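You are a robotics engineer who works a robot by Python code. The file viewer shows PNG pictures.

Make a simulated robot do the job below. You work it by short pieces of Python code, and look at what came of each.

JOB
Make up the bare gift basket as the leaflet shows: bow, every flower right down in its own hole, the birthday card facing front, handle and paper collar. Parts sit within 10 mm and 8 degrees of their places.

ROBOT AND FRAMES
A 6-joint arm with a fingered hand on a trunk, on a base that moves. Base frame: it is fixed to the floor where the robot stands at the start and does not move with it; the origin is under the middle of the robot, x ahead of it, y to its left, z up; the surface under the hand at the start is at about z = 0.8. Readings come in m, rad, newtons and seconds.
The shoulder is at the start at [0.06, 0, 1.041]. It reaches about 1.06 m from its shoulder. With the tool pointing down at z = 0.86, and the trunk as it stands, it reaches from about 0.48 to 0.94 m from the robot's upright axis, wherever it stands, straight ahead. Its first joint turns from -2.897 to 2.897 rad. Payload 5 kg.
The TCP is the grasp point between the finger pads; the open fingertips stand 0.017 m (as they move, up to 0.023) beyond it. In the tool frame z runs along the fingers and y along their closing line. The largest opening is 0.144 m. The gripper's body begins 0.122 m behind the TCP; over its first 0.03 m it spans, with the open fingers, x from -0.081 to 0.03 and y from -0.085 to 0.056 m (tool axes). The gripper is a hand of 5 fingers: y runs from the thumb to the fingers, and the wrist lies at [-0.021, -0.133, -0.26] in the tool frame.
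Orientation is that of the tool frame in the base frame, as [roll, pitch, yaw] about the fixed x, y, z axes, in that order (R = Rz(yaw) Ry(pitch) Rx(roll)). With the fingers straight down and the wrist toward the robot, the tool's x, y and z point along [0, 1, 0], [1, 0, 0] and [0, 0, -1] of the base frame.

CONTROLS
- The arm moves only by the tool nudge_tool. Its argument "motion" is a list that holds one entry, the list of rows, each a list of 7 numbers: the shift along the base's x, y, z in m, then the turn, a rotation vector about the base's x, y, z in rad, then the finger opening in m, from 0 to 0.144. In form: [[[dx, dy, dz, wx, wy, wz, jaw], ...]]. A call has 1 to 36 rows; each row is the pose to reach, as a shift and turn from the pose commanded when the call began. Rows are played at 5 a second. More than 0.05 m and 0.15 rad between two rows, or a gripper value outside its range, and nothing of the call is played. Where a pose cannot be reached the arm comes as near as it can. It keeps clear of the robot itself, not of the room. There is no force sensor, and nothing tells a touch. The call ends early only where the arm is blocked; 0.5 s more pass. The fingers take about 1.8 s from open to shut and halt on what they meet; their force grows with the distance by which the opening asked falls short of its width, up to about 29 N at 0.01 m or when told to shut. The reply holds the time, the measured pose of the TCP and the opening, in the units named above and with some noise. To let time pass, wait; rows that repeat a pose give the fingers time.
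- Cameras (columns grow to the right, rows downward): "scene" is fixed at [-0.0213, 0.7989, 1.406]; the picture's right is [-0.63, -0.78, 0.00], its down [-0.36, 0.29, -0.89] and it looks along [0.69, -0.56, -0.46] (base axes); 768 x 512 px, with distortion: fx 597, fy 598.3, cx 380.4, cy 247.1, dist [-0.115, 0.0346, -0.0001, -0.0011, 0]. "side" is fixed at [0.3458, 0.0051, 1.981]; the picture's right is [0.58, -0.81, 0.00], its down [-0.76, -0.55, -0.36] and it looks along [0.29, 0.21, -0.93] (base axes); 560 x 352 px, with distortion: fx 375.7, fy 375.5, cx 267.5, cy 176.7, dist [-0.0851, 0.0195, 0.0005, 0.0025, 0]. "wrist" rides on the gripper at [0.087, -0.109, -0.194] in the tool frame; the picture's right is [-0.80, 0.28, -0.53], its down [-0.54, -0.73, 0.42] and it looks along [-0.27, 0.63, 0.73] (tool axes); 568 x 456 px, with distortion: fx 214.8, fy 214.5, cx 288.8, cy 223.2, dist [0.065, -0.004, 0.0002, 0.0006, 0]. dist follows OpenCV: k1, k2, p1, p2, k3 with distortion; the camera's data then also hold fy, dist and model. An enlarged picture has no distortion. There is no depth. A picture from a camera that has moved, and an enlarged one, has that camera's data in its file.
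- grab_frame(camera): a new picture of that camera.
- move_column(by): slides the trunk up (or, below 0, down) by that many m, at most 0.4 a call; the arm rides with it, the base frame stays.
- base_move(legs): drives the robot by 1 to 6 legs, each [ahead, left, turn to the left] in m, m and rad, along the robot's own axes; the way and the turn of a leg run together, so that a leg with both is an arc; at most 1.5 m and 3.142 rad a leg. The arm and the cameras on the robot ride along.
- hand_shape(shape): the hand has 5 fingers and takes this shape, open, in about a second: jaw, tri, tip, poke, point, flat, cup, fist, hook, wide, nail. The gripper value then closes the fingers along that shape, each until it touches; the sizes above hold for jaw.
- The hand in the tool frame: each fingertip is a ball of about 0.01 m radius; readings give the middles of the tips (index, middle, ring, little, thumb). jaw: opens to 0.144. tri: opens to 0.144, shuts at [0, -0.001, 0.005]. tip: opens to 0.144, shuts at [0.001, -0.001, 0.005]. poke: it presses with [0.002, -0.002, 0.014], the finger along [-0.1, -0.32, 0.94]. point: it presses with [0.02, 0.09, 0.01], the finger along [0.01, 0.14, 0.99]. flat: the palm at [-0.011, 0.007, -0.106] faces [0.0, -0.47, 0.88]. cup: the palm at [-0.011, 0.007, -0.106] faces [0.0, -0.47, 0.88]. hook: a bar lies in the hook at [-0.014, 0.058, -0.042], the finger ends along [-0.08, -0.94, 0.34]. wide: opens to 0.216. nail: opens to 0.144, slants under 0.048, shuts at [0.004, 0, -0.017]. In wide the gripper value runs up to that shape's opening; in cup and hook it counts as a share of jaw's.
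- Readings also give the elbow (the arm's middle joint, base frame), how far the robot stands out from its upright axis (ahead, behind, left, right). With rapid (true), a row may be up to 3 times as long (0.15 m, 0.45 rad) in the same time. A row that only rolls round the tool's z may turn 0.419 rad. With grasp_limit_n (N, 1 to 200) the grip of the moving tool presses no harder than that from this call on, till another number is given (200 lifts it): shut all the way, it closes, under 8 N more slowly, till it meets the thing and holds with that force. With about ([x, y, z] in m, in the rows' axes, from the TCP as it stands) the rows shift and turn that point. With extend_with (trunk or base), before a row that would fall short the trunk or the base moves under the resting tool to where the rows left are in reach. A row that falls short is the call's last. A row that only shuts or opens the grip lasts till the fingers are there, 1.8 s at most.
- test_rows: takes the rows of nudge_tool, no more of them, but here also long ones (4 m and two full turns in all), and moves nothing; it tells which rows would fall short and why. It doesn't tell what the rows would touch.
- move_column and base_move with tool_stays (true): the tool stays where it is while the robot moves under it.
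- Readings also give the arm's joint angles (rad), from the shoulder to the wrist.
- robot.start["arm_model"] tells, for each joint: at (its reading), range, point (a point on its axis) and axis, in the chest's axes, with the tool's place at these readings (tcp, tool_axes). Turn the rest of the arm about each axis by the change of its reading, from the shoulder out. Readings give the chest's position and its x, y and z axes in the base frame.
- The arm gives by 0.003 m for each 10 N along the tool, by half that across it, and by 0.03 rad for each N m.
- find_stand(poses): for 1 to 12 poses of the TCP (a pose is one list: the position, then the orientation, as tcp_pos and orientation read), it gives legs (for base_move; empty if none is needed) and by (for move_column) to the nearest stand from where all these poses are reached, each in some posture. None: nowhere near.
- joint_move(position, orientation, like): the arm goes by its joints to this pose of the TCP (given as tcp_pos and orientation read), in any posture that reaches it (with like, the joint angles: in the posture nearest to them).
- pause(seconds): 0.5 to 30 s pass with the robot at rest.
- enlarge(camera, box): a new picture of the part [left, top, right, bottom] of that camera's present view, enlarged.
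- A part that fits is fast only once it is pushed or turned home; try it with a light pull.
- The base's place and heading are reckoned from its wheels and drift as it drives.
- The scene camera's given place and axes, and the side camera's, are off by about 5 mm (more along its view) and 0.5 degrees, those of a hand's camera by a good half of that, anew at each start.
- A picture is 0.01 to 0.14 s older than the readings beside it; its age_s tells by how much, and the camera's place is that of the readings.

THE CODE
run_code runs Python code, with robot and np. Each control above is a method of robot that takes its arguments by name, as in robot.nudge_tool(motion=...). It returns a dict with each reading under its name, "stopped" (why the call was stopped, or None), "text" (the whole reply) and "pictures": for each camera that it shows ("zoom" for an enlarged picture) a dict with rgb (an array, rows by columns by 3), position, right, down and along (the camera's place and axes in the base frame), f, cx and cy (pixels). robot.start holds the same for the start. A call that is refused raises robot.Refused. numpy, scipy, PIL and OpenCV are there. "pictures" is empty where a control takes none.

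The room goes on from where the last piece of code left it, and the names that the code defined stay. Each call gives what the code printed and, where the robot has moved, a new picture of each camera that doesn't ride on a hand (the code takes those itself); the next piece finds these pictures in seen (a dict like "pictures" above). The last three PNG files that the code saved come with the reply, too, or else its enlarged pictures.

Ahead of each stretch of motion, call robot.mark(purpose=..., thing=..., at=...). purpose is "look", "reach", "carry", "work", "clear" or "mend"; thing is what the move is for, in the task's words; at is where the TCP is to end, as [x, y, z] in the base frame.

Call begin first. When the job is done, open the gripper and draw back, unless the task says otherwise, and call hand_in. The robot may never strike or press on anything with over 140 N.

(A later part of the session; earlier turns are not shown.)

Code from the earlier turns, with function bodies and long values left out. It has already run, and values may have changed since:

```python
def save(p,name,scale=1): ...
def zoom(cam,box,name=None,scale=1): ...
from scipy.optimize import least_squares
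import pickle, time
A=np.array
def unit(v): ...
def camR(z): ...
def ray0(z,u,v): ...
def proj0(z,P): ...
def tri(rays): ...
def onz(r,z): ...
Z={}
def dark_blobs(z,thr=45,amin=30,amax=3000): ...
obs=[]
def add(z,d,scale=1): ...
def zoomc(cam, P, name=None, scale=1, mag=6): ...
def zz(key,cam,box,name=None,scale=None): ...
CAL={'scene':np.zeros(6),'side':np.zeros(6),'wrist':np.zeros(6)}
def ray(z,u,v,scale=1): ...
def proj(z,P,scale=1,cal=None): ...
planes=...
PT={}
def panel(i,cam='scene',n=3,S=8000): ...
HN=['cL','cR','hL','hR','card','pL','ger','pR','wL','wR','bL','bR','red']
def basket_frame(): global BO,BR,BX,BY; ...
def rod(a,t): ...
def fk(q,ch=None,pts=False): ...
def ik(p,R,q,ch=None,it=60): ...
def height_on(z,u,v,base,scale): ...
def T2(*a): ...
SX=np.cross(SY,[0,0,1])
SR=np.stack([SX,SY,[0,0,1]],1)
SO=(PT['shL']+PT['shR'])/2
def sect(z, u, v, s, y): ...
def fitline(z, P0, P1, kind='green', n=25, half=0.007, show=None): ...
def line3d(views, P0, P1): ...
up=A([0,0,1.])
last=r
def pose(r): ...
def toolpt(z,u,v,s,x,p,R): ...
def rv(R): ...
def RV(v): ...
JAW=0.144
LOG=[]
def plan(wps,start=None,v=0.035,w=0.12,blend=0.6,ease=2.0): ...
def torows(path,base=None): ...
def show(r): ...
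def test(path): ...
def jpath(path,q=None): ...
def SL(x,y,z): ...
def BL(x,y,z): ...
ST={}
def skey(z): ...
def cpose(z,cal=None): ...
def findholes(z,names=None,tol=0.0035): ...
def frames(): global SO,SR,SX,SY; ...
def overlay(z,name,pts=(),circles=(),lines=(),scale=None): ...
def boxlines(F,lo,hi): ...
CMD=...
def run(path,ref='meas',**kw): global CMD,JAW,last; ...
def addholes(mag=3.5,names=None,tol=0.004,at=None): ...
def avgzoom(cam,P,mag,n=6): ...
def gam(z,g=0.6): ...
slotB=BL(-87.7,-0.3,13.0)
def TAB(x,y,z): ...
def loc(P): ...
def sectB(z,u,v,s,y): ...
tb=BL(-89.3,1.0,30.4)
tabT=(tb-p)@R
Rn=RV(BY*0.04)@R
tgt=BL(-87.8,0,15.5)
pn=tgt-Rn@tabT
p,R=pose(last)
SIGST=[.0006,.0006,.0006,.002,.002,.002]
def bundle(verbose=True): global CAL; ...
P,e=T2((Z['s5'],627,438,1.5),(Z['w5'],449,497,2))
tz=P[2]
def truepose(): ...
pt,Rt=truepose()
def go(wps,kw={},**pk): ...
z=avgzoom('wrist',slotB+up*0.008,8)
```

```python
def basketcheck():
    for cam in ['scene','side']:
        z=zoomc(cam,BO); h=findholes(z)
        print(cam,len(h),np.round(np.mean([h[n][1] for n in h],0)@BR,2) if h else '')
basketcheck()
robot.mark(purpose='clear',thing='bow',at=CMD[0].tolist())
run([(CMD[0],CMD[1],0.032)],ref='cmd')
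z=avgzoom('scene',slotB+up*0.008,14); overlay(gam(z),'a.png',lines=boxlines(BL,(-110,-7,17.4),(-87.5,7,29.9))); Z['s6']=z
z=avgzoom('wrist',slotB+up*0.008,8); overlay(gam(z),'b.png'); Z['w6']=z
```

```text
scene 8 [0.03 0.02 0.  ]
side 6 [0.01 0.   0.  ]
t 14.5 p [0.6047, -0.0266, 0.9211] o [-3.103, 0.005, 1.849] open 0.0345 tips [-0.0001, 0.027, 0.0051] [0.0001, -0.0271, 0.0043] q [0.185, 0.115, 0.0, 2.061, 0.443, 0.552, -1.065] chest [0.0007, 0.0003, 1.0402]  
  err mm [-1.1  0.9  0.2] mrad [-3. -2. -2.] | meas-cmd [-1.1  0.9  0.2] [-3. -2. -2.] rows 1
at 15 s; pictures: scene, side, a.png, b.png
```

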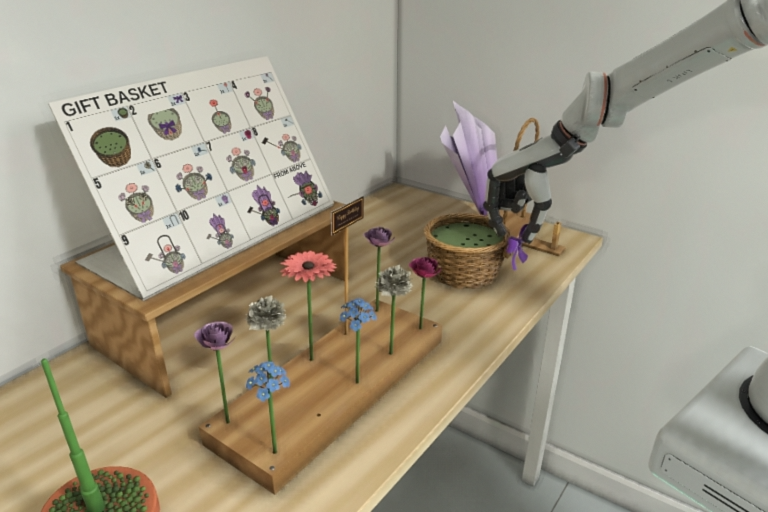

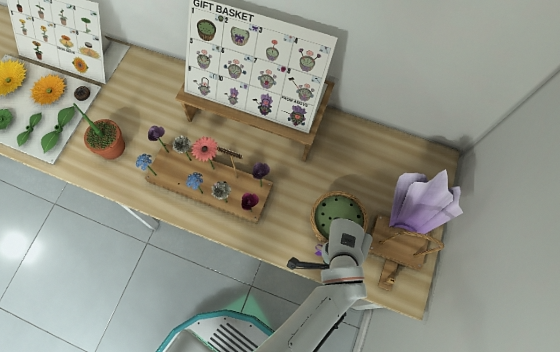

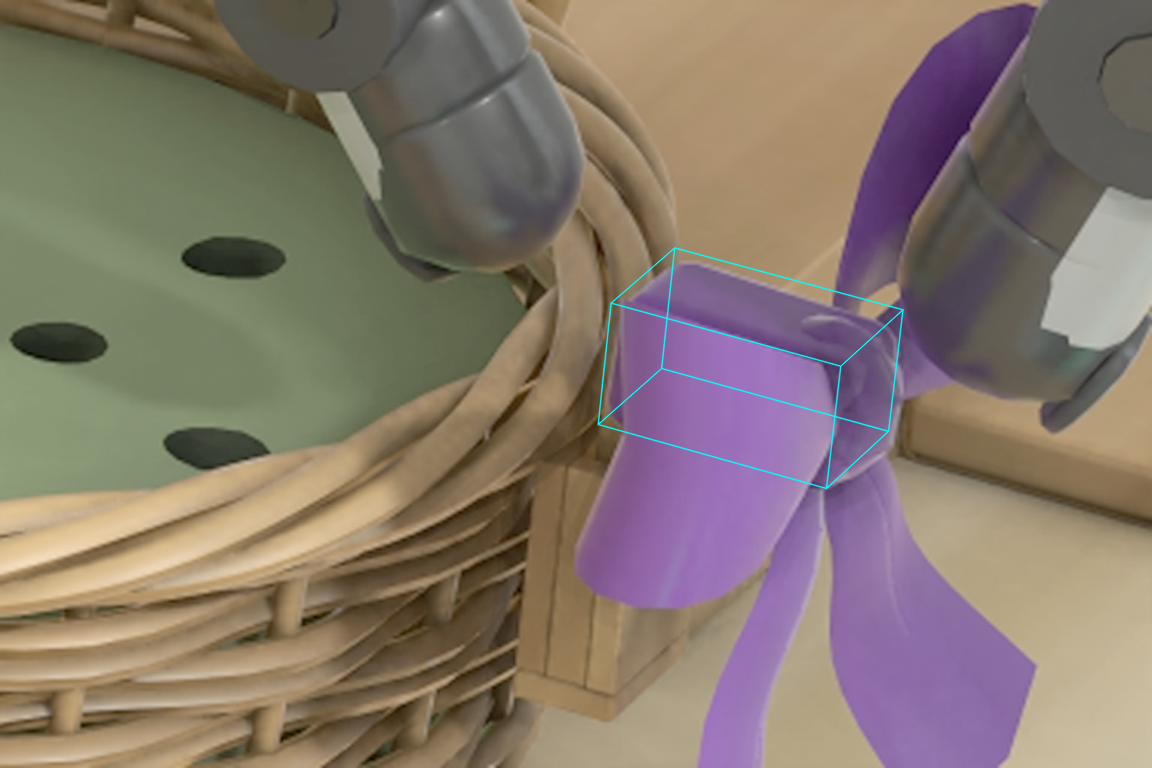

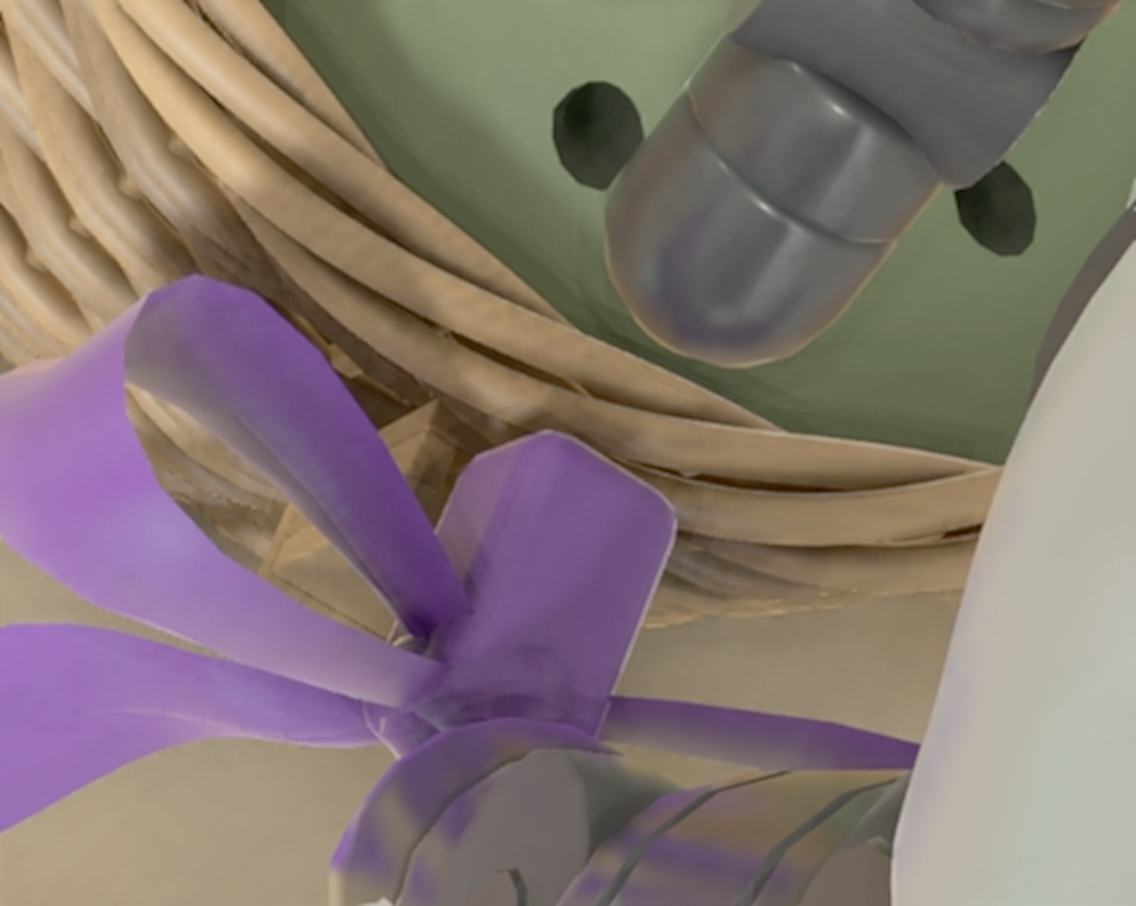

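```python
pg,Rg=pose(LOG[2][1])
for n,q,x in [('iPIP',(365,62),.017),('iDIP',(412,265),.013),('itip',(505,365),.002),('tMCP',(960,62),.016),('tIP',(829,305),.014),('ttip',(738,412),.001),('mDIP',(657,76),-.003)]:
    print(n,toolpt(Z['s3'],*q,1.5,x,pg,Rg))
def chain(pts,step=8):
    out=[]
    for a,b in zip(pts,pts[1:]):
        a,b=A(a,float),A(b,float); n=max(1,int(np.ceil(np.linalg.norm(b[:3]-a[:3])/max(step,0.6*min(a[3],b[3])))))
        out+=[a+(b-a)*i/n for i in range(n)]
    return out+[A(pts[-1],float)]
def handS(o):
    o=o*1000; S=[]
    S+=chain([(1,o/2+10,8,10),(2,o/2+22-o*0.08,-15,11.5),(5,37+o*0.17,-48,12.5),(10,42,-102,14)])
    S+=chain([(0,-o/2-11,7,11),(0,-o/2-27+o*.15,-22,13.5),(3,-46-o*.09,-67,16),(6,-42,-100,24),(8,-37,-134,22)])
    S+=chain([(-14,42,-105,13),(-15,45,-42,12.5),(-14,8,-37,11.5),(-13,-5,-60,10)])
    S+=chain([(-38,40,-108,13),(-40,38,-48,12.5),(-38,3,-50,11.5),(-36,-10,-76,10)])
    S+=chain([(-62,30,-112,14),(-64,30,-56,12.5),(-58,-2,-55,11.5),(-52,-13,-80,10)])
    for x0,x1 in [(8,0),(-25,-21),(-60,-45)]: S+=chain([(x0,25,-115,21),(x1,-65,-172,23)])
    S+=chain([(-21,-80,-190,42),(-21,-133,-260,48)])
    S+=chain([(0,-95,-200,15),(90,-119,-203,14)])+[A([90,-119,-203,22.])]
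    return A(S)/1000
up=A([0,0,1.]); RD=0.026; HD=0.037
HEAD={'ger':[(0.150,0.013)],'p':[(0.146,0.025)],'w':[(0.131,0.027)],'b':[(0.120,0.026)],'red':[(0.119,0.025)]}
def kind(n): return n if n in('ger','red','card') else n[0]
def flowerS(n,tip,d,face=None,stem=True):
    k=kind(n); S=[]
    e1=unit(np.cross(d,[1,0,0.01])) if face is None else unit(np.cross(d,face)); e2=np.cross(d,e1)
    if k=='card':
        S=[np.r_[tip+d*(RD+h)+e1*y,0.007] for h in (0.197,0.211,0.225) for y in np.linspace(-0.036,0.036,7)]; L=RD+0.19
    else:
        S=[np.r_[tip+d*(RD+h),r] for h,r in HEAD[k]]; L=RD+HEAD[k][0][0]
        if k=='ger': S+=[np.r_[tip+d*(RD+0.163)+rr*(e1*np.cos(t)+e2*np.sin(t)),0.008] for rr,m in((0.032,16),(0.018,8)) for t in np.arange(m)*2*np.pi/m]
    if stem: S+=[np.r_[tip+d*s,0.003] for s in np.arange(0.03,L,0.01)]
    return A(S)
def hole(n):
    F=BL(-2,0,-56); return PT[n],unit(PT[n]-F)
RACK=['ger','p1','p2','w1','w2','b1','b2','red','card']
def rackpose(n):
    d=unit(up-SX*0.0385); return PT['k_'+n]-SX*0.0006-d*RD,d
RO=PT['k_ger'].copy()
def sdbox(P,O,Rm,lo,hi):
    q=(P-O)@Rm; c=(A(lo)+A(hi))/2000; h=(A(hi)-A(lo))/2000; e=np.abs(q-c)-h
    return np.linalg.norm(np.maximum(e,0),axis=-1)+np.minimum(e.max(-1),0)
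def handleS(O,Rm):
    pts=[(0,54.7,0,5.5),(0,54.7,185,5.5)]+[(0,54.7*np.cos(t),185+54.7*np.sin(t),5.5) for t in np.linspace(0.3,np.pi-.3,9)]+[(0,-54.7,185,5.5),(0,-54.7,0,5.5)]
    S=A(chain(pts))/1000; S[:,:3]=O+S[:,:3]@Rm.T; return S
def collarS(O,Rm): # O: middle between the pins
    S=[]
    for z in np.arange(15,240,14):
        f=z/230; w=42+48*f
        for y in np.linspace(-w,w,9): S.append((8+62*f-(y/w)**2*(18+12*f),y,z,10))
    S=A(S)/1000; S[:,:3]=O+S[:,:3]@Rm.T; return S
state={'rack':list(RACK),'placed':[],'handle':'stand','collar':'stand'}
def envS(st,skip=()):
    S=[flowerS(n,*rackpose(n),face=SX) for n in st['rack'] if n not in skip]
    for n in st['placed']:
        if n not in skip: h,d=hole(n); S.append(flowerS(n,h-d*HD,d,face=BX))
    if 'handle' not in skip: S.append(handleS(SO,SR) if st['handle']=='stand' else handleS(BL(32,0,0),BR))
    if 'collar' not in skip: S.append(collarS(SL(58,0,0),SR) if st['collar']=='stand' else collarS(BL(60,0,0),BR))
    S.append(A([np.r_[BL(-2+78.5*np.cos(t),78.5*np.sin(t),20.5),0.007] for t in np.linspace(0,2*np.pi,60)]))
    S.append(A([np.r_[BL(-105,y,z),0.011] for y,z in[(0,20),(17,24),(-17,24),(33,32),(-33,32),(33,18),(-33,18),(12,0),(-12,0),(25,-15),(-25,-15)]]))
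    return np.concatenate(S)
from scipy.spatial.distance import cdist
def clear(W,r,E):
    d=(cdist(W,E[:,:3])-E[:,3]).min(1)
    q=(W-BO+BX*.002); dr=np.linalg.norm(q[:,:2],axis=1)-0.080; dz=q[:,2]
    d=np.minimum(d,np.where((dr>0)&(dz>0),np.hypot(dr,dz),np.maximum(dr,dz)))
    for O,lo,hi in [(RO,(-120,-198,-40),(22,198,0)),(SO,(-46,-84,-40),(78,84,0)),(SO,(-130,-15,-40),(-46,15,-26)),(SO,(-110,-9,-40),(-100,9,32)),(SO,(-172,-135,-70),(400,1800,-34)),(SO,(-2000,-400,-900),(900,-140,2000)),(RO,(130,-225,-40),(350,225,135)),(RO,(150,-225,135),(350,225,420))]:
        d=np.minimum(d,sdbox(W,O,SR,lo,hi))
    return d-r
def clr(p,R,H,E): return clear(p+H[:,:3]@R.T,H[:,3],E).min()
PINCH=A([0.001,-0.001,0.007])
def gripR(d,head,al,flip=False):
    # d: stem direction (to the head); head: azimuth of the fingers about the stem, measured from the base's x
    f=A([np.cos(head),np.sin(head),0]); ax=np.cross(up,d); f=RV(unit(ax)*np.arccos(d[2]))@f if np.linalg.norm(ax)>1e-6 else f
    z=f*np.cos(al)-d*np.sin(al); x=d*np.cos(al)+f*np.sin(al)
    if flip: x=-x
    return np.stack([x,np.cross(z,x),z],1)
Hc,Ho=handS(0.005),handS(0.028)
def evalgrip(tip,d,s,head,al,E,lift,flip=False):
    R=gripR(d,head,al,flip); p=tip+d*s-R@PINCH
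    return min(clr(p,R,Ho,E),clr(p-R[:,2]*0.03,R,Ho,E),clr(p+d*lift,R,Hc,E)),p,R
for zc,zn in [(Z['sc_w'],'')]:
    print('leaflet bottom',(PT['L_BR']-RO)@SR*1000,(PT['L_TL']-RO)@SR*1000,'rack corners',(PT['rcFL']-RO)@SR*1000,(PT['rcBR']-RO)@SR*1000)
seq=[('ger','ger'),('p2','pR'),('p1','pL'),('w2','wR'),('w1','wL'),('b2','bR'),('b1','bL'),('red','red'),('card','card')]
st={'rack':list(RACK),'placed':[],'handle':'stand','collar':'stand'}
t0=time.time()
for a,b in seq:
    E=envS(st,skip=(a,)); tip,d=rackpose(a); h,db=hole(b); own=flowerS(a,tip,d,face=SX,stem=False); res=[]
    Lh=RD+(0.19 if a=='card' else HEAD[kind(a)][0][0])
    for al in np.radians([20,35,50,65]):
        for s in np.arange(Lh-0.075,Lh-0.025,0.012):
            R=gripR(d,0.26,al); p=tip+d*s-R@PINCH; W=p+Hc[:,:3]@R.T; co=(cdist(W,own[:,:3])-own[:,3]-Hc[:,3:]).min()
            if co<0.003: continue
            r1=[(evalgrip(tip,d,s,hd,al,E,0.035)[0],hd) for hd in np.radians(np.arange(-30,121,15))]
            r2=[(evalgrip(h-db*HD,db,s,hd,al,E,0.045)[0],hd) for hd in np.radians(np.arange(-75,121,15))]
            res.append((min(max(r1)[0],max(r2)[0],co*2),np.degrees(al),s,co,r1,r2))
    res.sort(key=lambda x:-x[0]); print(a,b)
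    for x in res[:2]:
        print('   al %d s %.3f own %.0f'%(x[1],x[2],x[3]*1000),'rack(-30..)',[int(c*1000) for c,_ in x[4]],'basket(-75..)',[int(c*1000) for c,_ in x[5]])
    st['rack'].remove(a); st['placed'].append(b)
print(time.time()-t0)
```

```text
iPIP [ 17.      43.2924 -44.142 ]
iDIP [13.     32.3167 -9.6668]
itip [ 2.     18.2862  8.599 ]
tMCP [ 16.     -49.9814 -66.276 ]
tIP [ 14.     -35.7544 -20.7419]
ttip [  1.     -20.4138   6.9639]
mDIP [ -3.       2.2429 -44.9806]
leaflet bottom [ 170.8077 -250.9583  137.1655] [300.8916 151.8924 364.7579] rack corners [-115.5963  199.747    -0.0192] [  25.3447 -200.1597   -0.0046]
ger ger
   al 50 s 0.125 own 5 rack(-30..) [-13, -31, -23, -29, -20, -33, -21, -18, -23, -24, -23] basket(-75..) [-8, 44, 57, 46, 45, 49, 44, 49, 53, 38, 11, -18, -14, -15]
   al 20 s 0.101 own 49 rack(-30..) [-44, -35, -21, -14, -27, -39, -38, -40, -42, -41, -46] basket(-75..) [-11, -43, -22, -11, -15, -10, -16, -11, -10, -11, -11, -19, -23, -33]
p2 pR
   al 50 s 0.109 own 13 rack(-30..) [-32, -29, -35, -30, -19, -5, -10, -5, 5, 18, 19] basket(-75..) [-17, -22, -20, -20, -17, -3, 12, 5, -7, -15, -14, -14, -36, -61]
   al 35 s 0.109 own 21 rack(-30..) [-42, -34, -19, -28, -17, -28, -23, -6, 9, 5, -42] basket(-75..) [-23, -23, -25, -26, -7, 1, 8, 14, 0, -14, -14, -16, -55, -78]
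p1 pL
   al 50 s 0.109 own 13 rack(-30..) [-18, -30, -35, -31, -20, -8, -25, -31, -30, -34, -21] basket(-75..) [8, -32, -41, -15, 1, 17, 14, 1, -13, -17, -19, -18, -19, -17]
   al 50 s 0.121 own 6 rack(-30..) [-14, -32, -26, -26, -20, -10, -23, -31, -32, -31, -23] basket(-75..) [5, -36, -41, -5, 9, 22, 11, -1, -12, -18, -17, -17, -17, -18]
w2 wR
   al 50 s 0.094 own 11 rack(-30..) [-22, -14, 0, 14, 3, -7, -23, -30, -26, -31, -17] basket(-75..) [-16, 0, -5, -6, -2, -8, -9, -6, 5, 11, 5, -1, -14, -24]
   al 35 s 0.106 own 10 rack(-30..) [-28, -11, 5, 19, 7, -7, -18, -34, -22, -32, -17] basket(-75..) [-9, -3, -12, -16, -9, -10, -13, -10, 4, 10, 6, 2, -13, -35]
w1 wL
   al 50 s 0.106 own 4 rack(-30..) [-25, -14, 12, 6, -14, -36, -22, -9, -5, -21, -27] basket(-75..) [-21, -7, 6, 3, 1, 2, -1, -12, -21, -34, -27, -26, -28, -19]
   al 65 s 0.094 own 3 rack(-30..) [-7, 0, 16, 10, -9, -17, -5, 4, -6, -16, -22] basket(-75..) [-16, -13, -1, 4, 4, 3, -7, -15, -25, -30, -30, -25, -32, -23]
b2 bR
   al 20 s 0.107 own 4 rack(-30..) [15, 48, 53, 53, 45, 35, 28, 4, -21, -41, -44] basket(-75..) [-28, -24, -33, -29, -18, -9, 3, 10, 1, -14, -24, -25, -50, -79]
   al 35 s 0.095 own 11 rack(-30..) [13, 52, 57, 57, 56, 47, 39, 6, -23, -41, -42] basket(-75..) [-25, -23, -38, -33, -18, -4, 6, 7, 6, -10, -22, -24, -56, -85]
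b1 bL
   al 35 s 0.095 own 11 rack(-30..) [57, 57, 57, 57, 56, 47, 39, 38, 39, 40, 41] basket(-75..) [-37, -28, -16, 5, 5, -1, -9, -12, -16, -30, -37, -36, -29, -24]
   al 50 s 0.095 own 5 rack(-30..) [57, 57, 57, 57, 57, 56, 56, 56, 56, 56, 56] basket(-75..) [-39, -47, -32, 5, 5, 5, 0, -10, -20, -28, -32, -28, -28, -24]
red red
   al 20 s 0.106 own 5 rack(-30..) [39, 47, 52, 52, 48, 46, 29, -2, -22, -36, -47] basket(-75..) [-22, -20, -11, -5, -4, -6, -8, -8, -9, -11, -6, -26, -35, -31]
   al 50 s 0.094 own 6 rack(-30..) [55, 56, 56, 56, 56, 55, 34, 5, -18, -10, -7] basket(-75..) [-33, -21, -11, -11, -9, -10, -7, -11, -9, -12, -11, -18, -31, -31]
card card
   al 35 s 0.177 own 18 rack(-30..) [109, 114, 117, 117, 118, 114, 88, 75, 62, 49, 39] basket(-75..) [-30, 24, 19, 14, 11, 1, -1, 1, 0, -5, -7, -8, -3, 9]
   al 50 s 0.165 own 15 rack(-30..) [106, 113, 119, 125, 118, 112, 107, 93, 86, 84, 71] basket(-75..) [-26, 20, 14, 8, 5, 4, 3, 5, 2, -1, -2, -1, 2, 12]
12.593162298202515
at 15 s; pictures: none, as the robot has not moved
```

```python
def handS(o,tri=True):
    o=o*1000; S=[]
    for x,xm in ([(10,10),(-15,-14)] if tri else [(1,10)]):
        S+=chain([(x,o/2+10,8,10),(x*.7+xm*.3,o/2+24-o*0.18,-13,11.5),(x*.5+xm*.5,40+o*0.14,-46,12.5),(xm,42,-102,14)])
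    S+=chain([(0,-o/2-11,7,11),(0,-o/2-28+o*.16,-22,13.5),(3,-48-o*.08,-67,16),(6,-42,-100,24),(8,-37,-134,22)])
    if not tri: S+=chain([(-14,42,-105,13),(-15,43,-44,12.5),(-14,4,-43,11.5),(-13,-5,-60,10)])
    S+=chain([(-38,40,-108,13),(-40,38,-48,12.5),(-38,3,-50,11.5),(-36,-10,-76,10)])
    S+=chain([(-62,30,-112,14),(-64,30,-56,12.5),(-58,-2,-55,11.5),(-52,-13,-80,10)])
    for x0,x1 in [(8,0),(-25,-21),(-60,-45)]: S+=chain([(x0,25,-115,21),(x1,-65,-172,23)])
    S+=chain([(-21,-80,-190,42),(-21,-133,-260,48)])
    S+=chain([(0,-95,-200,15),(90,-119,-203,14)])+[A([90,-119,-203,22.])]
    return A(S)/1000
def topR(d,az):
    y=A([np.cos(az),np.sin(az),0]); ax=np.cross(up,d)
    if np.linalg.norm(ax)>1e-6: y=RV(unit(ax)*np.arccos(d[2]))@y
    z=-d; return np.stack([np.cross(y,z),y,z],1)
GH={'ger':(0.160,0.088),'p':(0.143,0.060),'w':(0.131,0.064),'b':(0.122,0.062),'red':(0.116,0.060),'card':(0.212,0.02)}
st={'rack':list(RACK),'placed':[],'handle':'stand','collar':'stand'}
azs=np.arange(-90,136,15); print('az      ',' '.join('%4d'%a for a in azs))
qn=A(last['joint angles'])
for a,b in seq:
    E=envS(st,skip=(a,)); tip,d=rackpose(a); h,db=hole(b); s,o=GH[kind(a)]; H=handS(o); o1=[];o2=[];j1=[];j2=[]
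    for az in np.radians(azs):
        R=topR(d,az); p=tip+d*(RD+s)-R@PINCH; o1.append(min(clr(p,R,H,E),clr(p+d*.03,R,H,E))); q,e=ik(p,R,qn); j1.append('%4.1f'%q[5] if e<1e-3 else '   -')
        R=topR(db,az); p=h+db*(RD+s-HD)-R@PINCH; o2.append(min(clr(p,R,H,E),clr(p+db*.03,R,H,E))); q,e=ik(p,R,qn); j2.append('%4.1f'%q[5] if e<1e-3 else '   -')
    print('%-4s rack'%a,' '.join('%4d'%(c*1000) for c in o1)); print('   q5    ',' '.join(j1)); print('%-4s bask'%b,' '.join('%4d'%(c*1000) for c in o2)); print('   q5    ',' '.join(j2))
    st['rack'].remove(a); st['placed'].append(b)
```

```text
az        -90  -75  -60  -45  -30  -15    0   15   30   45   60   75   90  105  120  135
ger  rack  -14  -10  -15   -7  -14  -13  -14  -14   -5    5   14    5   -6  -16   -8    3
   q5        -  2.5  2.1  1.7  1.5  1.2  0.9  0.7  0.6  0.6  0.8  1.0  1.3  1.5  1.8  2.4
ger  bask   77   73   66   64   63   63   61   50   47   54   61   67   78   76   66   61
   q5      2.0  1.7  1.4  1.2  1.0  0.8  0.8  0.8  1.0  1.2  1.5  1.8  2.1  2.5    -    -
p2   rack   -9  -22  -14   -3    6   16   19   18   20   19    7   -4  -16  -10  -17  -10
   q5      2.2  1.9  1.6  1.4  1.1  0.9  0.7  0.5  0.5  0.7  0.9  1.1  1.4  1.7  1.9  2.3
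pR   bask  -15   -6  -16   -7  -15  -16   -9  -15   -9    4   -4  -19  -26  -25  -16   -4
   q5      1.9  1.6  1.3  1.1  1.0  1.0  1.1  1.2  1.4  1.7  1.9  2.2    -    -    -    -
p1   rack    7    9    5    6   12   21   18   16   19   25   25   16   10    8   11   18
   q5        -    -    -    -  1.9  1.5  1.2  1.0  0.8  0.7  0.8  0.9  1.2  1.5    -    -
pL   bask   -4   -6   -5   -7   -2    4   14   26   31   29   18    8   -1   -4   -6    0
   q5      2.1  1.9  1.6  1.4  1.2  1.0  0.7  0.6  0.6  0.7  0.9  1.2  1.5  1.7  2.0  2.3
w2   rack    7    7    6    7   13   23   20   21   18   11    2    0    0    6    4    5
   q5      2.1  1.9  1.7  1.5  1.2  1.0  0.7  0.5  0.4  0.5  0.7  0.9  1.2  1.4  1.6  1.9
wR   bask   20   22   11    3    0    2   -2    0   -2    0   -4    0    6   17   18    8
   q5      1.1  0.8  0.6  0.3  0.2  0.3  0.6  0.8  1.0  1.2  1.4  1.6  1.8    -    -    -
w1   rack   25   49   49   45   43   43   45   54   50   45   43   46   53   55   47   32
   q5        -    -    -  1.9  1.6  1.3  1.0  0.8  0.6  0.6  0.7  0.9  1.2  1.4  1.8    -
wL   bask   -8   -6  -10   -8   -1   -1   -2   -2    0    0    0   -1   -5   -7   -3    4
   q5      1.4  1.2  1.1  0.9 -0.7 -0.4 -0.2  0.2  0.4  0.6  0.8  1.0  1.2  1.3  1.5    -
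b2   rack   67   60   49   38   33   33   31   30   23   12   14   23   28   35   45   42
   q5      2.3  2.1  1.8  1.6  1.3  1.1  0.9  0.6  0.5  0.4  0.6  0.8  1.0  1.3  1.5  1.8
bR   bask   -8   -9   -4    4   14   18    8    2    2  -20  -43  -60  -71  -73  -69  -56
   q5      1.1  0.9  0.7  0.6  0.7  0.9  1.1  1.3  1.5  1.7  1.9  2.1    -    -    -    -
b1   rack  109  110  110  110  109  110  110  110  110  110  109  110  110  110  110  109
   q5        -    -  2.5  2.0  1.7  1.4  1.2  0.9  0.7  0.6  0.6  0.7  0.9  1.2  1.5  1.8
bL   bask   -9  -10  -10  -12   -7    1    3    0    2    9   13    3   -4   -9   -8   -2
   q5     -1.8 -1.7 -1.6 -1.5 -1.4 -1.2 -1.0 -0.7 -0.4 -0.1  0.1  0.4  0.6  0.8  1.1  1.2
red  rack   44   54   65   71   65   58   47   37   33   35   31   29   20   11   14   24
   q5      1.9  1.7  1.5  1.3  1.1  0.8  0.6  0.4  0.4  0.6  0.8  1.0  1.2  1.5  1.7  1.9
red  bask    4    7   -3  -12  -15  -11  -17  -14  -14  -14  -14  -17  -11    0    3   -5
   q5      0.8 -0.7 -0.6    -    -    -    -  1.0    -    -    -    -    -    -    -    -
card rack   29   56   90  118  110  105  103  104  100   89   80   76   76   81   76   53
   q5        -  2.3  2.0  1.7  1.4  1.2  0.9  0.8  0.7  0.8  1.0  1.2  1.4  1.7  2.0    -
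card bask   21   49   60   60   61   63   66   69   68   65   63   62   62   63   60   30
   q5        -  2.5  2.2  2.0  1.7  1.5  1.3  1.1  1.1  1.1  1.2  1.4  1.7  2.0  2.4    -
at 15 s; pictures: none, as the robot has not moved
```

```python
TRI=False
def pathclear(path,st,skip=(),held=None,tri=None):
    E=envS(st,skip); out=[]
    prev=None
    for p,R,j in path:
        H=handS(max(j,HW if held is not None else 0),TRI if tri is None else tri)
        if held is not None: H=np.r_[H,held]
        c=clr(p,R,H,E)
        if prev is not None: c=min(c,clr((p+prev[0])/2,RV(rv(R@prev[1].T)/2)@prev[1],H,E))
        out.append(int(c*1000)); prev=(p,R)
    return out
HW=0.0
def cplan(wps,**k): return plan(wps,start=(CMD[0],CMD[1],JAW),**k)
def check(path,skip=(),held=None):
    J=jpath(path); print('rows',len(path),'clear',pathclear(path,state,skip,held)); print('ik err',J[:,-1].max(),'max dq',np.abs(np.diff(np.r_[[last['joint angles']],J[:,:7]],axis=0)).max(0),'end',J[-1,:7],'min|q5|',np.abs(J[:,5]).min()); print(test(path).split('\n')[0])
RO=PT['k_ger'].copy()
tip,d=rackpose('ger'); R=topR(d,np.radians(60)); pg=tip+d*(RD+0.160)-R@PINCH
Rm=RV(rv(R@CMD[1].T)*0.5)@CMD[1]
path=cplan([(CMD[0]+up*0.05,None,0.05,0.025),(A([0.56,0.16,1.07]),Rm,0.09),(pg+up*0.09-SX*0.05,R,0.11),(pg+d*0.05,R,0.12)],v=0.042)
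check(path)
```

```text
rows 17 clear [8, 17, 38, 52, 71, 97, 101, 85, 72, 37, 22, 13, 12, 40, 52, 35, 28]
ik err 1.0078775419397827e-05 max dq [0.0762 0.0844 0.     0.0866 0.055  0.0577 0.0349] end [-0.5414  0.377   0.      1.4107  0.1738  0.9096 -0.9653] min|q5| 0.5720342570243236
every row is in reach
at 15 s; pictures: scene, side
```

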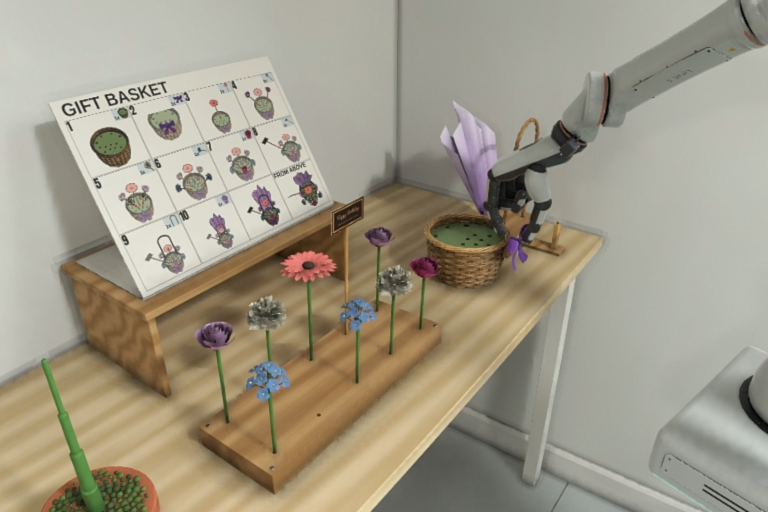

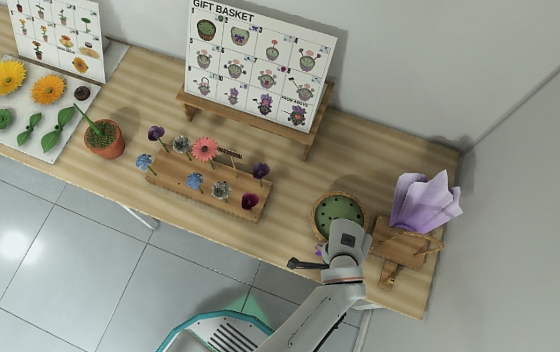

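```python
def check(path,skip=(),held=None,t=False):
    J=jpath(path); print('rows',len(path),'clear',pathclear(path,state,skip,held)); print('ik err %.4f'%J[:,-1].max(),'max dq',np.abs(np.diff(np.r_[[last['joint angles']],J[:,:7]],axis=0)).max(0).round(2),'end',J[-1,:7].round(2),'min|q5| %.2f'%np.abs(J[:,5]).min())
    if t: print(test(path).split('\n')[0])
path=cplan([(CMD[0]+up*0.05,None,0.05,0.025),(A([0.55,0.16,1.09]),Rm,0.09),(pg+up*0.11-SX*0.06,R,0.11),(pg+d*0.05,R,0.12)],v=0.042)
check(path)
robot.mark(purpose='reach',thing='gerbera flower',at=pg.tolist())
run(path,ref='cmd')
r=robot.hand_shape(shape='tri'); last=r; TRI=True; JAW=0.144; show(r); print(r['fingertips'])
w=robot.grab_frame(camera='wrist')['pictures']['wrist']; save(w,'a.png',1.5)
Z['s7']=zoomc('scene',pg+up*0.04,'b.png',1.2,mag=3)
```

```text
rows 18 clear [8, 17, 37, 53, 73, 101, 114, 103, 96, 63, 43, 37, 34, 42, 66, 56, 35, 28]
ik err 0.0000 max dq [0.08 0.08 0.   0.08 0.06 0.06 0.03] end [-0.54  0.38  0.    1.41  0.17  0.91 -0.97] min|q5| 0.57
t 19.2 p [0.6109, 0.4257, 1.0471] o [3.114, 0.028, 2.618] open 0.119 tips [-0.0008, 0.07, 0.0058] [0.0002, -0.0709, 0.0038] q [-0.539, 0.367, 0.0, 1.424, 0.182, 0.902, -0.969] chest [0.0008, 0.002, 1.0416]  
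  err mm [-0.6  0.6 -1.1] mrad [ 0. -1.  0.] | meas-cmd [-0.6  0.6 -1.1] [ 0. -1.  0.] rows 18
t 20.1 p [0.6109, 0.426, 1.0469] o [3.114, 0.028, 2.618] open 0.137 tips [0.0123, 0.0826, 0.0044] [0.0013, -0.0827, 0.003] q [-0.539, 0.368, 0.0, 1.424, 0.18, 0.904, -0.969] chest [0.0008, 0.0021, 1.0416]  
[[0.0123, 0.0826, 0.0044], [-0.0122, 0.0734, 0.0053], [-0.0349, -0.0098, -0.0789], [-0.0519, -0.0121, -0.0883], [0.0013, -0.0827, 0.003]]
at 21 s; pictures: scene, side, a.png, b.png
```

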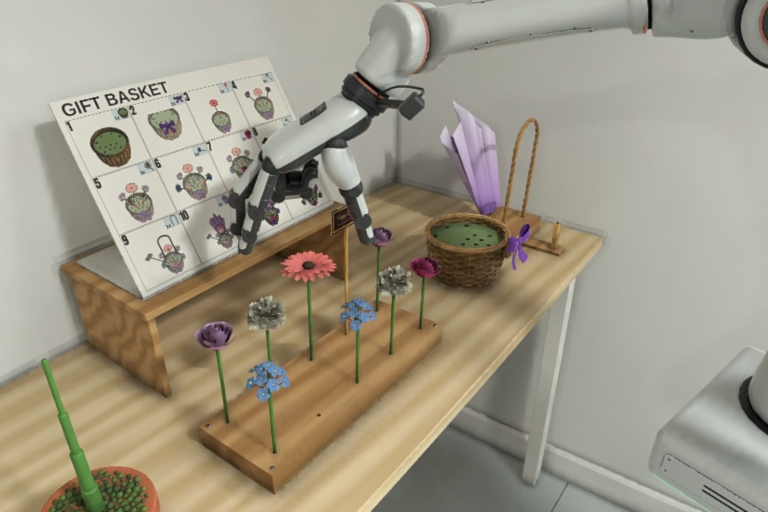

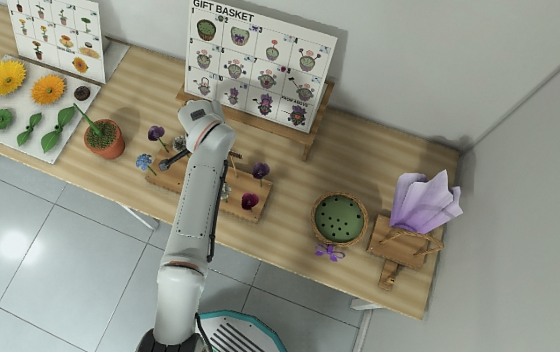

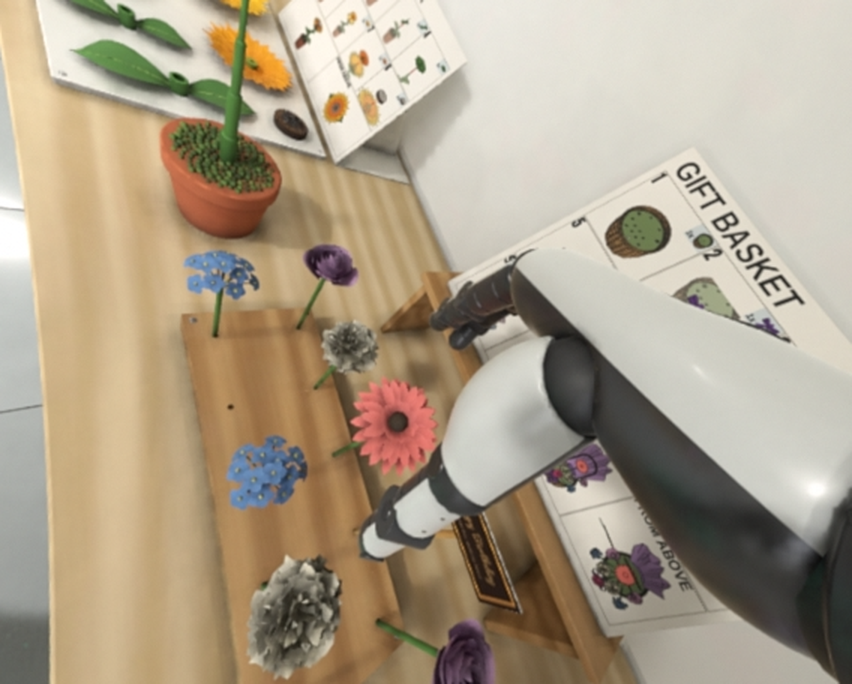

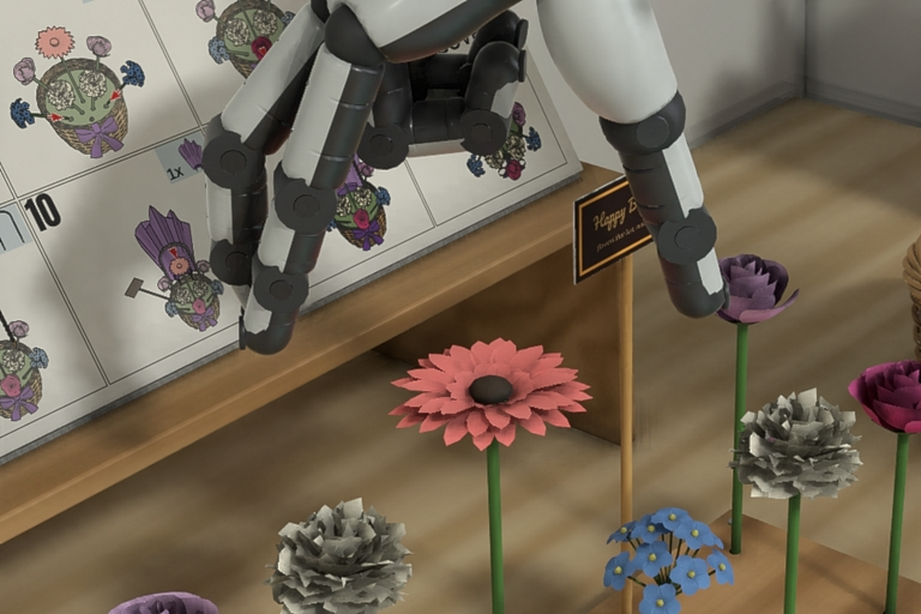

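```python
Z['w7a']=zoomc('wrist',(PT['k_b1']+PT['k_p1']+PT['k_e'])/3,'a.png',2,mag=4.5)
Z['w7b']=zoomc('wrist',pg-up*0.03,'b.png',2,mag=5)
Z['s7b']=zoomc('scene',pg,'c.png',1.5,mag=8)
for n in ['rFL','k_e','k_b1','k_p1','rcFL','k_w1']: print(n,proj(Z['w7a'],PT[n],2))
print(proj(Z['w7b'],PT['k_ger'],2))
```

```text
rFL [226.6365 257.145 ]
k_e [437.842  765.6742]
k_b1 [346.15   347.1466]
k_p1 [819.0438 302.4733]
rcFL [161.1646 221.3404]
k_w1 [920.4605 656.9245]
[243.4243 626.057 ]
at 24 s; pictures: a.png, b.png, c.png
```

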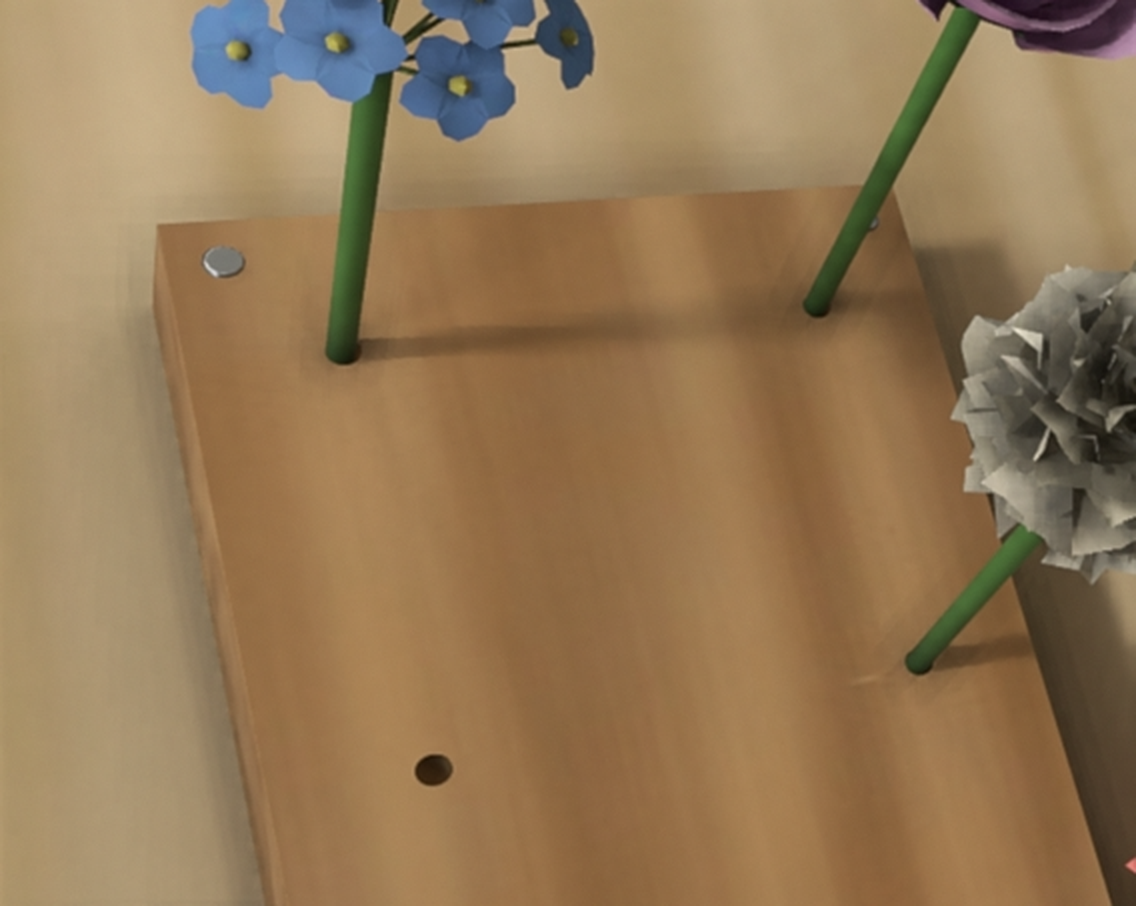

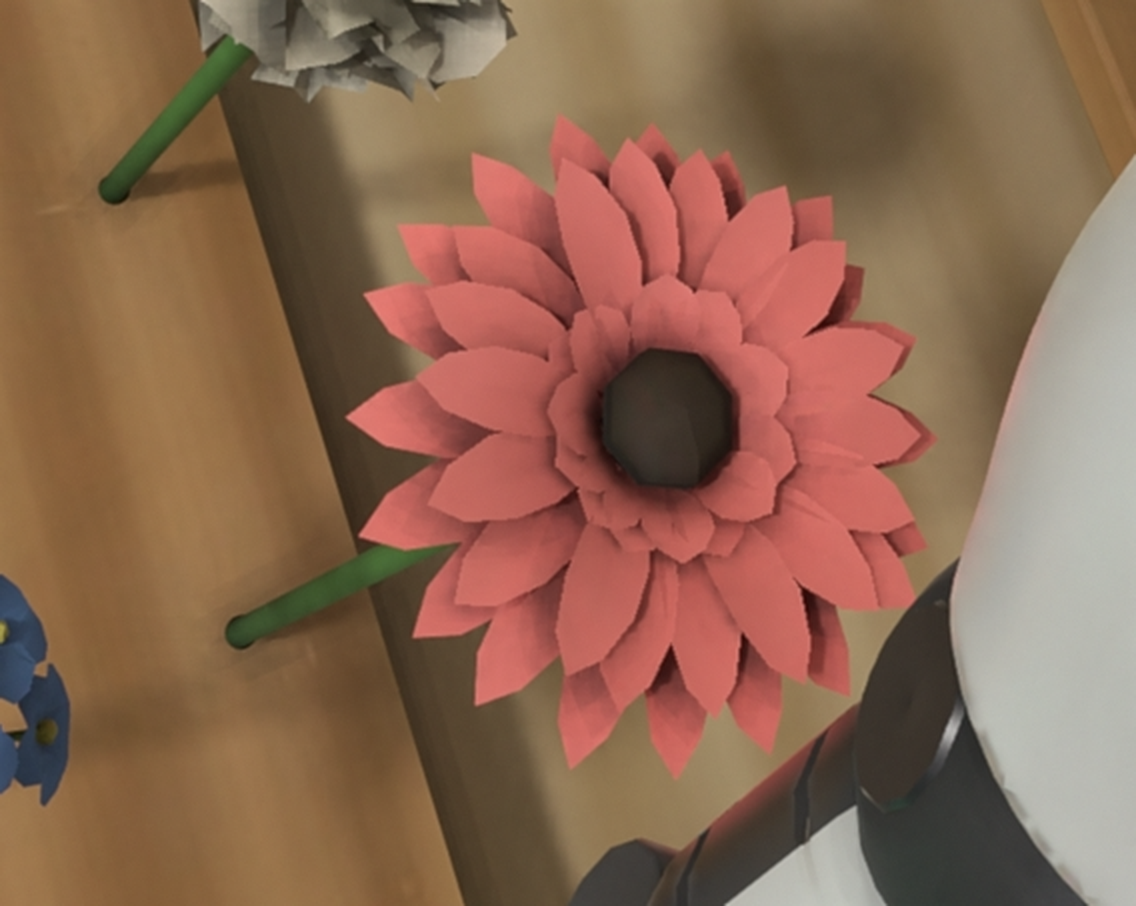

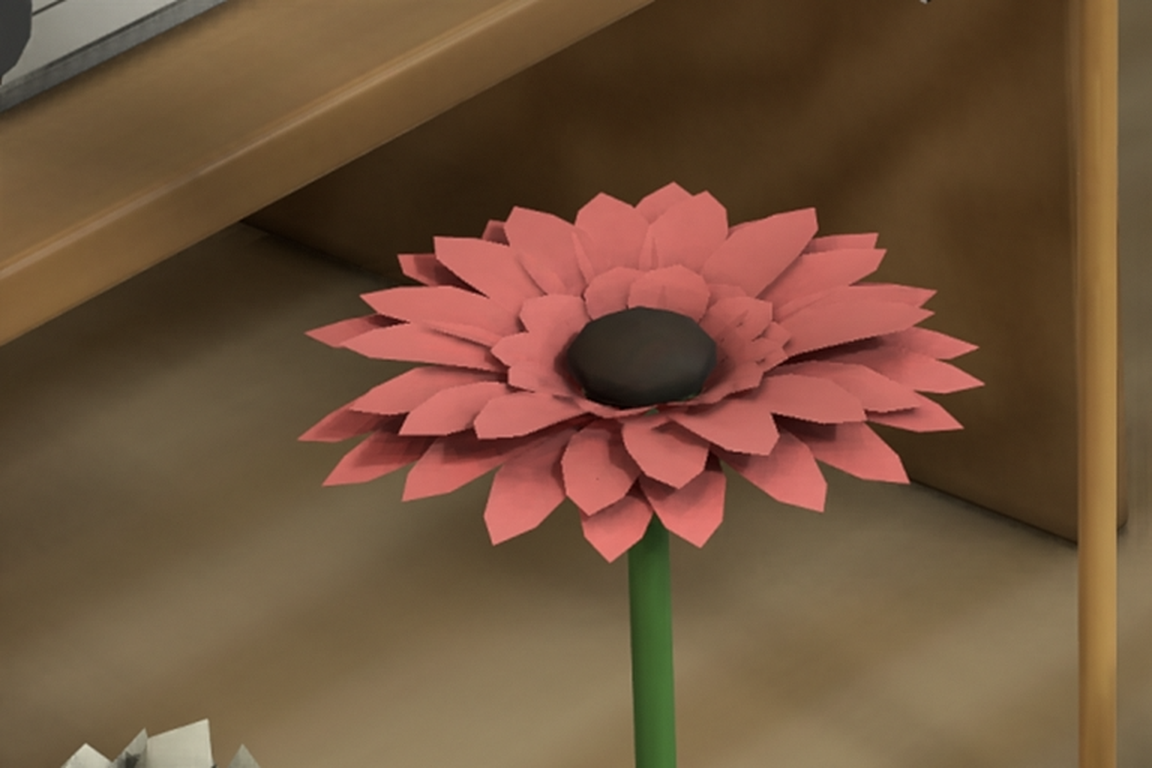

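```python
add(Z['w7a'],dict(rFL=(224,260),k_e=(433.5,770),k_b1=(343,352),k_p1=(817,307),rcFL=(159,225),k_w1=(918,662)),2)
add(Z['w7b'],dict(k_ger=(239,632)),2)
bundle(); RO=PT['k_ger'].copy(); print(BO,RO)
def circ(P):
    M=np.c_[2*P[:,:2],np.ones(len(P))]; s=np.linalg.lstsq(M,(P[:,:2]**2).sum(1),rcond=None)[0]; return s[:2],np.sqrt(s[2]+s[0]**2+s[1]**2)
wl=[(346,417),(364,293),(398,226),(472,153),(560,114),(359,536),(413,638),(475,705),(569,769),(676,779),(771,754),(849,695),(935,438),(832,196)]
sl=[(611,561),(494,546),(403,500),(323,486),(298,440),(701,548),(823,511),(908,483),(962,430),(985,383),(978,347),(304,333),(398,254),(877,233),(673,182)]
for dz in (0.160,0.163,0.166,0.169):
    print(dz,[ (np.round((np.r_[c,0]-RO)[:2]*1000,1),round(r*1000,1)) for c,r in [circ(A([onz(ray(z,*q,s),RO[2]+dz) for q in Q])) for z,Q,s in [(Z['w7b'],wl,2),(Z['s7b'],sl,1.5)]]])
P,e=T2((Z['w7b'],668,418,2),(Z['s7b'],642,355,1.5)); print('centre',(P-RO)*1000,e)
tip,d=rackpose('ger'); print((tip+d*(RD+0.165)-RO)*1000)
p,R=pose(LOG[1][1]); P,e=T2((Z['s2'],441,362,1.5),(Z['w2'],597,250,2)); print('index ball',(P-p)@R*1000,e,LOG[1][1]['fingertips'][0])
pt,Rt=truepose(); print('true-cmd',(pt-CMD[0])*1000,rv(Rt@CMD[1].T)*1000)
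overlay(Z['s7'],'a.png',circles=[(pt+Rt@A(t),0.0105) for t in last['fingertips']])
```

```text
{'scene': array([-2.8,  1. , -5.9, -0.1, -3.2,  1.5]), 'side': array([-0.9,  1.3,  2.1, -4.8, -2.5, -4.4]), 'wrist': array([ 0.6, -0.6,  0.4,  1.3,  0.6, -1.2])} rms 0.27776539022853963
stations [[-0.23  0.08 -0.12 -0.36 -0.42 -0.18]
 [ 0.09  0.68 -0.29 -1.47  0.65 -0.69]
 [-0.13 -0.4   0.1   0.95 -0.19  0.54]
 [ 0.11 -0.1  -0.04  0.96  0.11 -0.73]]
[0.6987 0.0002 0.8745] [0.6188 0.4265 0.8313]
0.16 [(array([-1.7, -0. ]), np.float64(42.7)), (array([ 6.9, -9.4]), np.float64(43.5))]
0.163 [(array([-3.4, -0.7]), np.float64(42.2)), (array([ 2.2, -6.6]), np.float64(43.2))]
0.166 [(array([-5.2, -1.3]), np.float64(41.6)), (array([-2.5, -3.8]), np.float64(42.9))]
0.169 [(array([-7., -2.]), np.float64(41.1)), (array([-7.2, -1. ]), np.float64(42.6))]
centre [ -6.7504  -1.934  169.783 ] 0.2
[ -6.7174  -1.7743 164.8779]
index ball [ 1.1384 31.075   9.4574] 0.6 [0.0004, 0.0308, 0.0057]
true-cmd [-0.4652  1.1214 -1.1072] [ 0.4415 -1.3998  1.4009]
at 26 s; pictures: a.png
```

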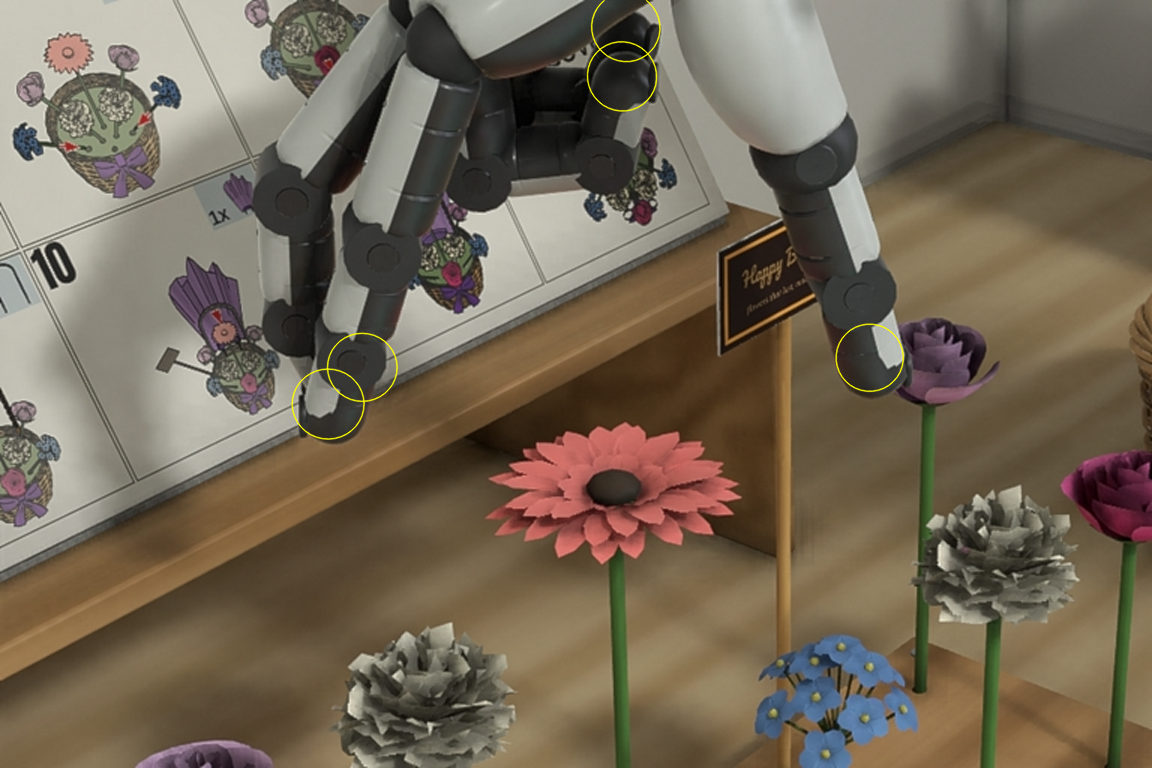

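```python
PINCH=A([0.0005,-0.0005,0.007])
tip,d=rackpose('ger'); R=topR(d,np.radians(60)); pg=tip+d*(RD+0.166)-R@PINCH
path=cplan([(pg+A([0.0004,-0.0008,0.001]),R,0.096,0.014)])
check(path,skip=('ger',))
run(path,ref='cmd')
run([(CMD[0],CMD[1],0.066)],ref='cmd',grasp_limit_n=5); print(last['fingertips'])
Z['w8']=zoomc('wrist',pg,'a.png',1.5,mag=4); Z['s8']=zoomc('scene',pg,'b.png',1.5,mag=5)
```

```text
rows 5 clear [32, 27, 22, 17, 15]
ik err 0.0000 max dq [0.   0.01 0.   0.02 0.03 0.03 0.01] end [-0.54  0.4   0.    1.49  0.26  0.8  -1.01] min|q5| 0.80
t 29.8 p [0.6127, 0.4213, 1.0051] o [3.113, 0.026, 2.616] open 0.0967 tips [0.0117, 0.0576, 0.0065] [0.0002, -0.0591, 0.0041] q [-0.536, 0.391, 0.0, 1.497, 0.258, 0.803, -1.007] chest [0.0008, 0.002, 1.0416]  
  err mm [-0.2 -2.8 -0.1] mrad [ 2.  0. -2.] | meas-cmd [-0.2 -2.8 -0.1] [ 2.  0. -2.] rows 5
t 31.1 p [0.6127, 0.4213, 1.0054] o [3.113, 0.029, 2.617] open 0.0664 tips [0.0118, 0.0422, 0.0057] [-0.0005, -0.0452, 0.0036] q [-0.536, 0.391, 0.0, 1.497, 0.258, 0.803, -1.005] chest [0.0008, 0.002, 1.0416]  
  err mm [-0.2 -2.8  0.2] mrad [ 0. -2. -1.] | meas-cmd [-0.2 -2.8  0.2] [ 0. -2. -1.] rows 1
[[0.0118, 0.0422, 0.0057], [-0.0117, 0.0428, 0.0063], [-0.0349, -0.0098, -0.0789], [-0.0511, -0.0116, -0.0878], [-0.0005, -0.0452, 0.0036]]
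at 31 s; pictures: scene, side, a.png, b.png
```

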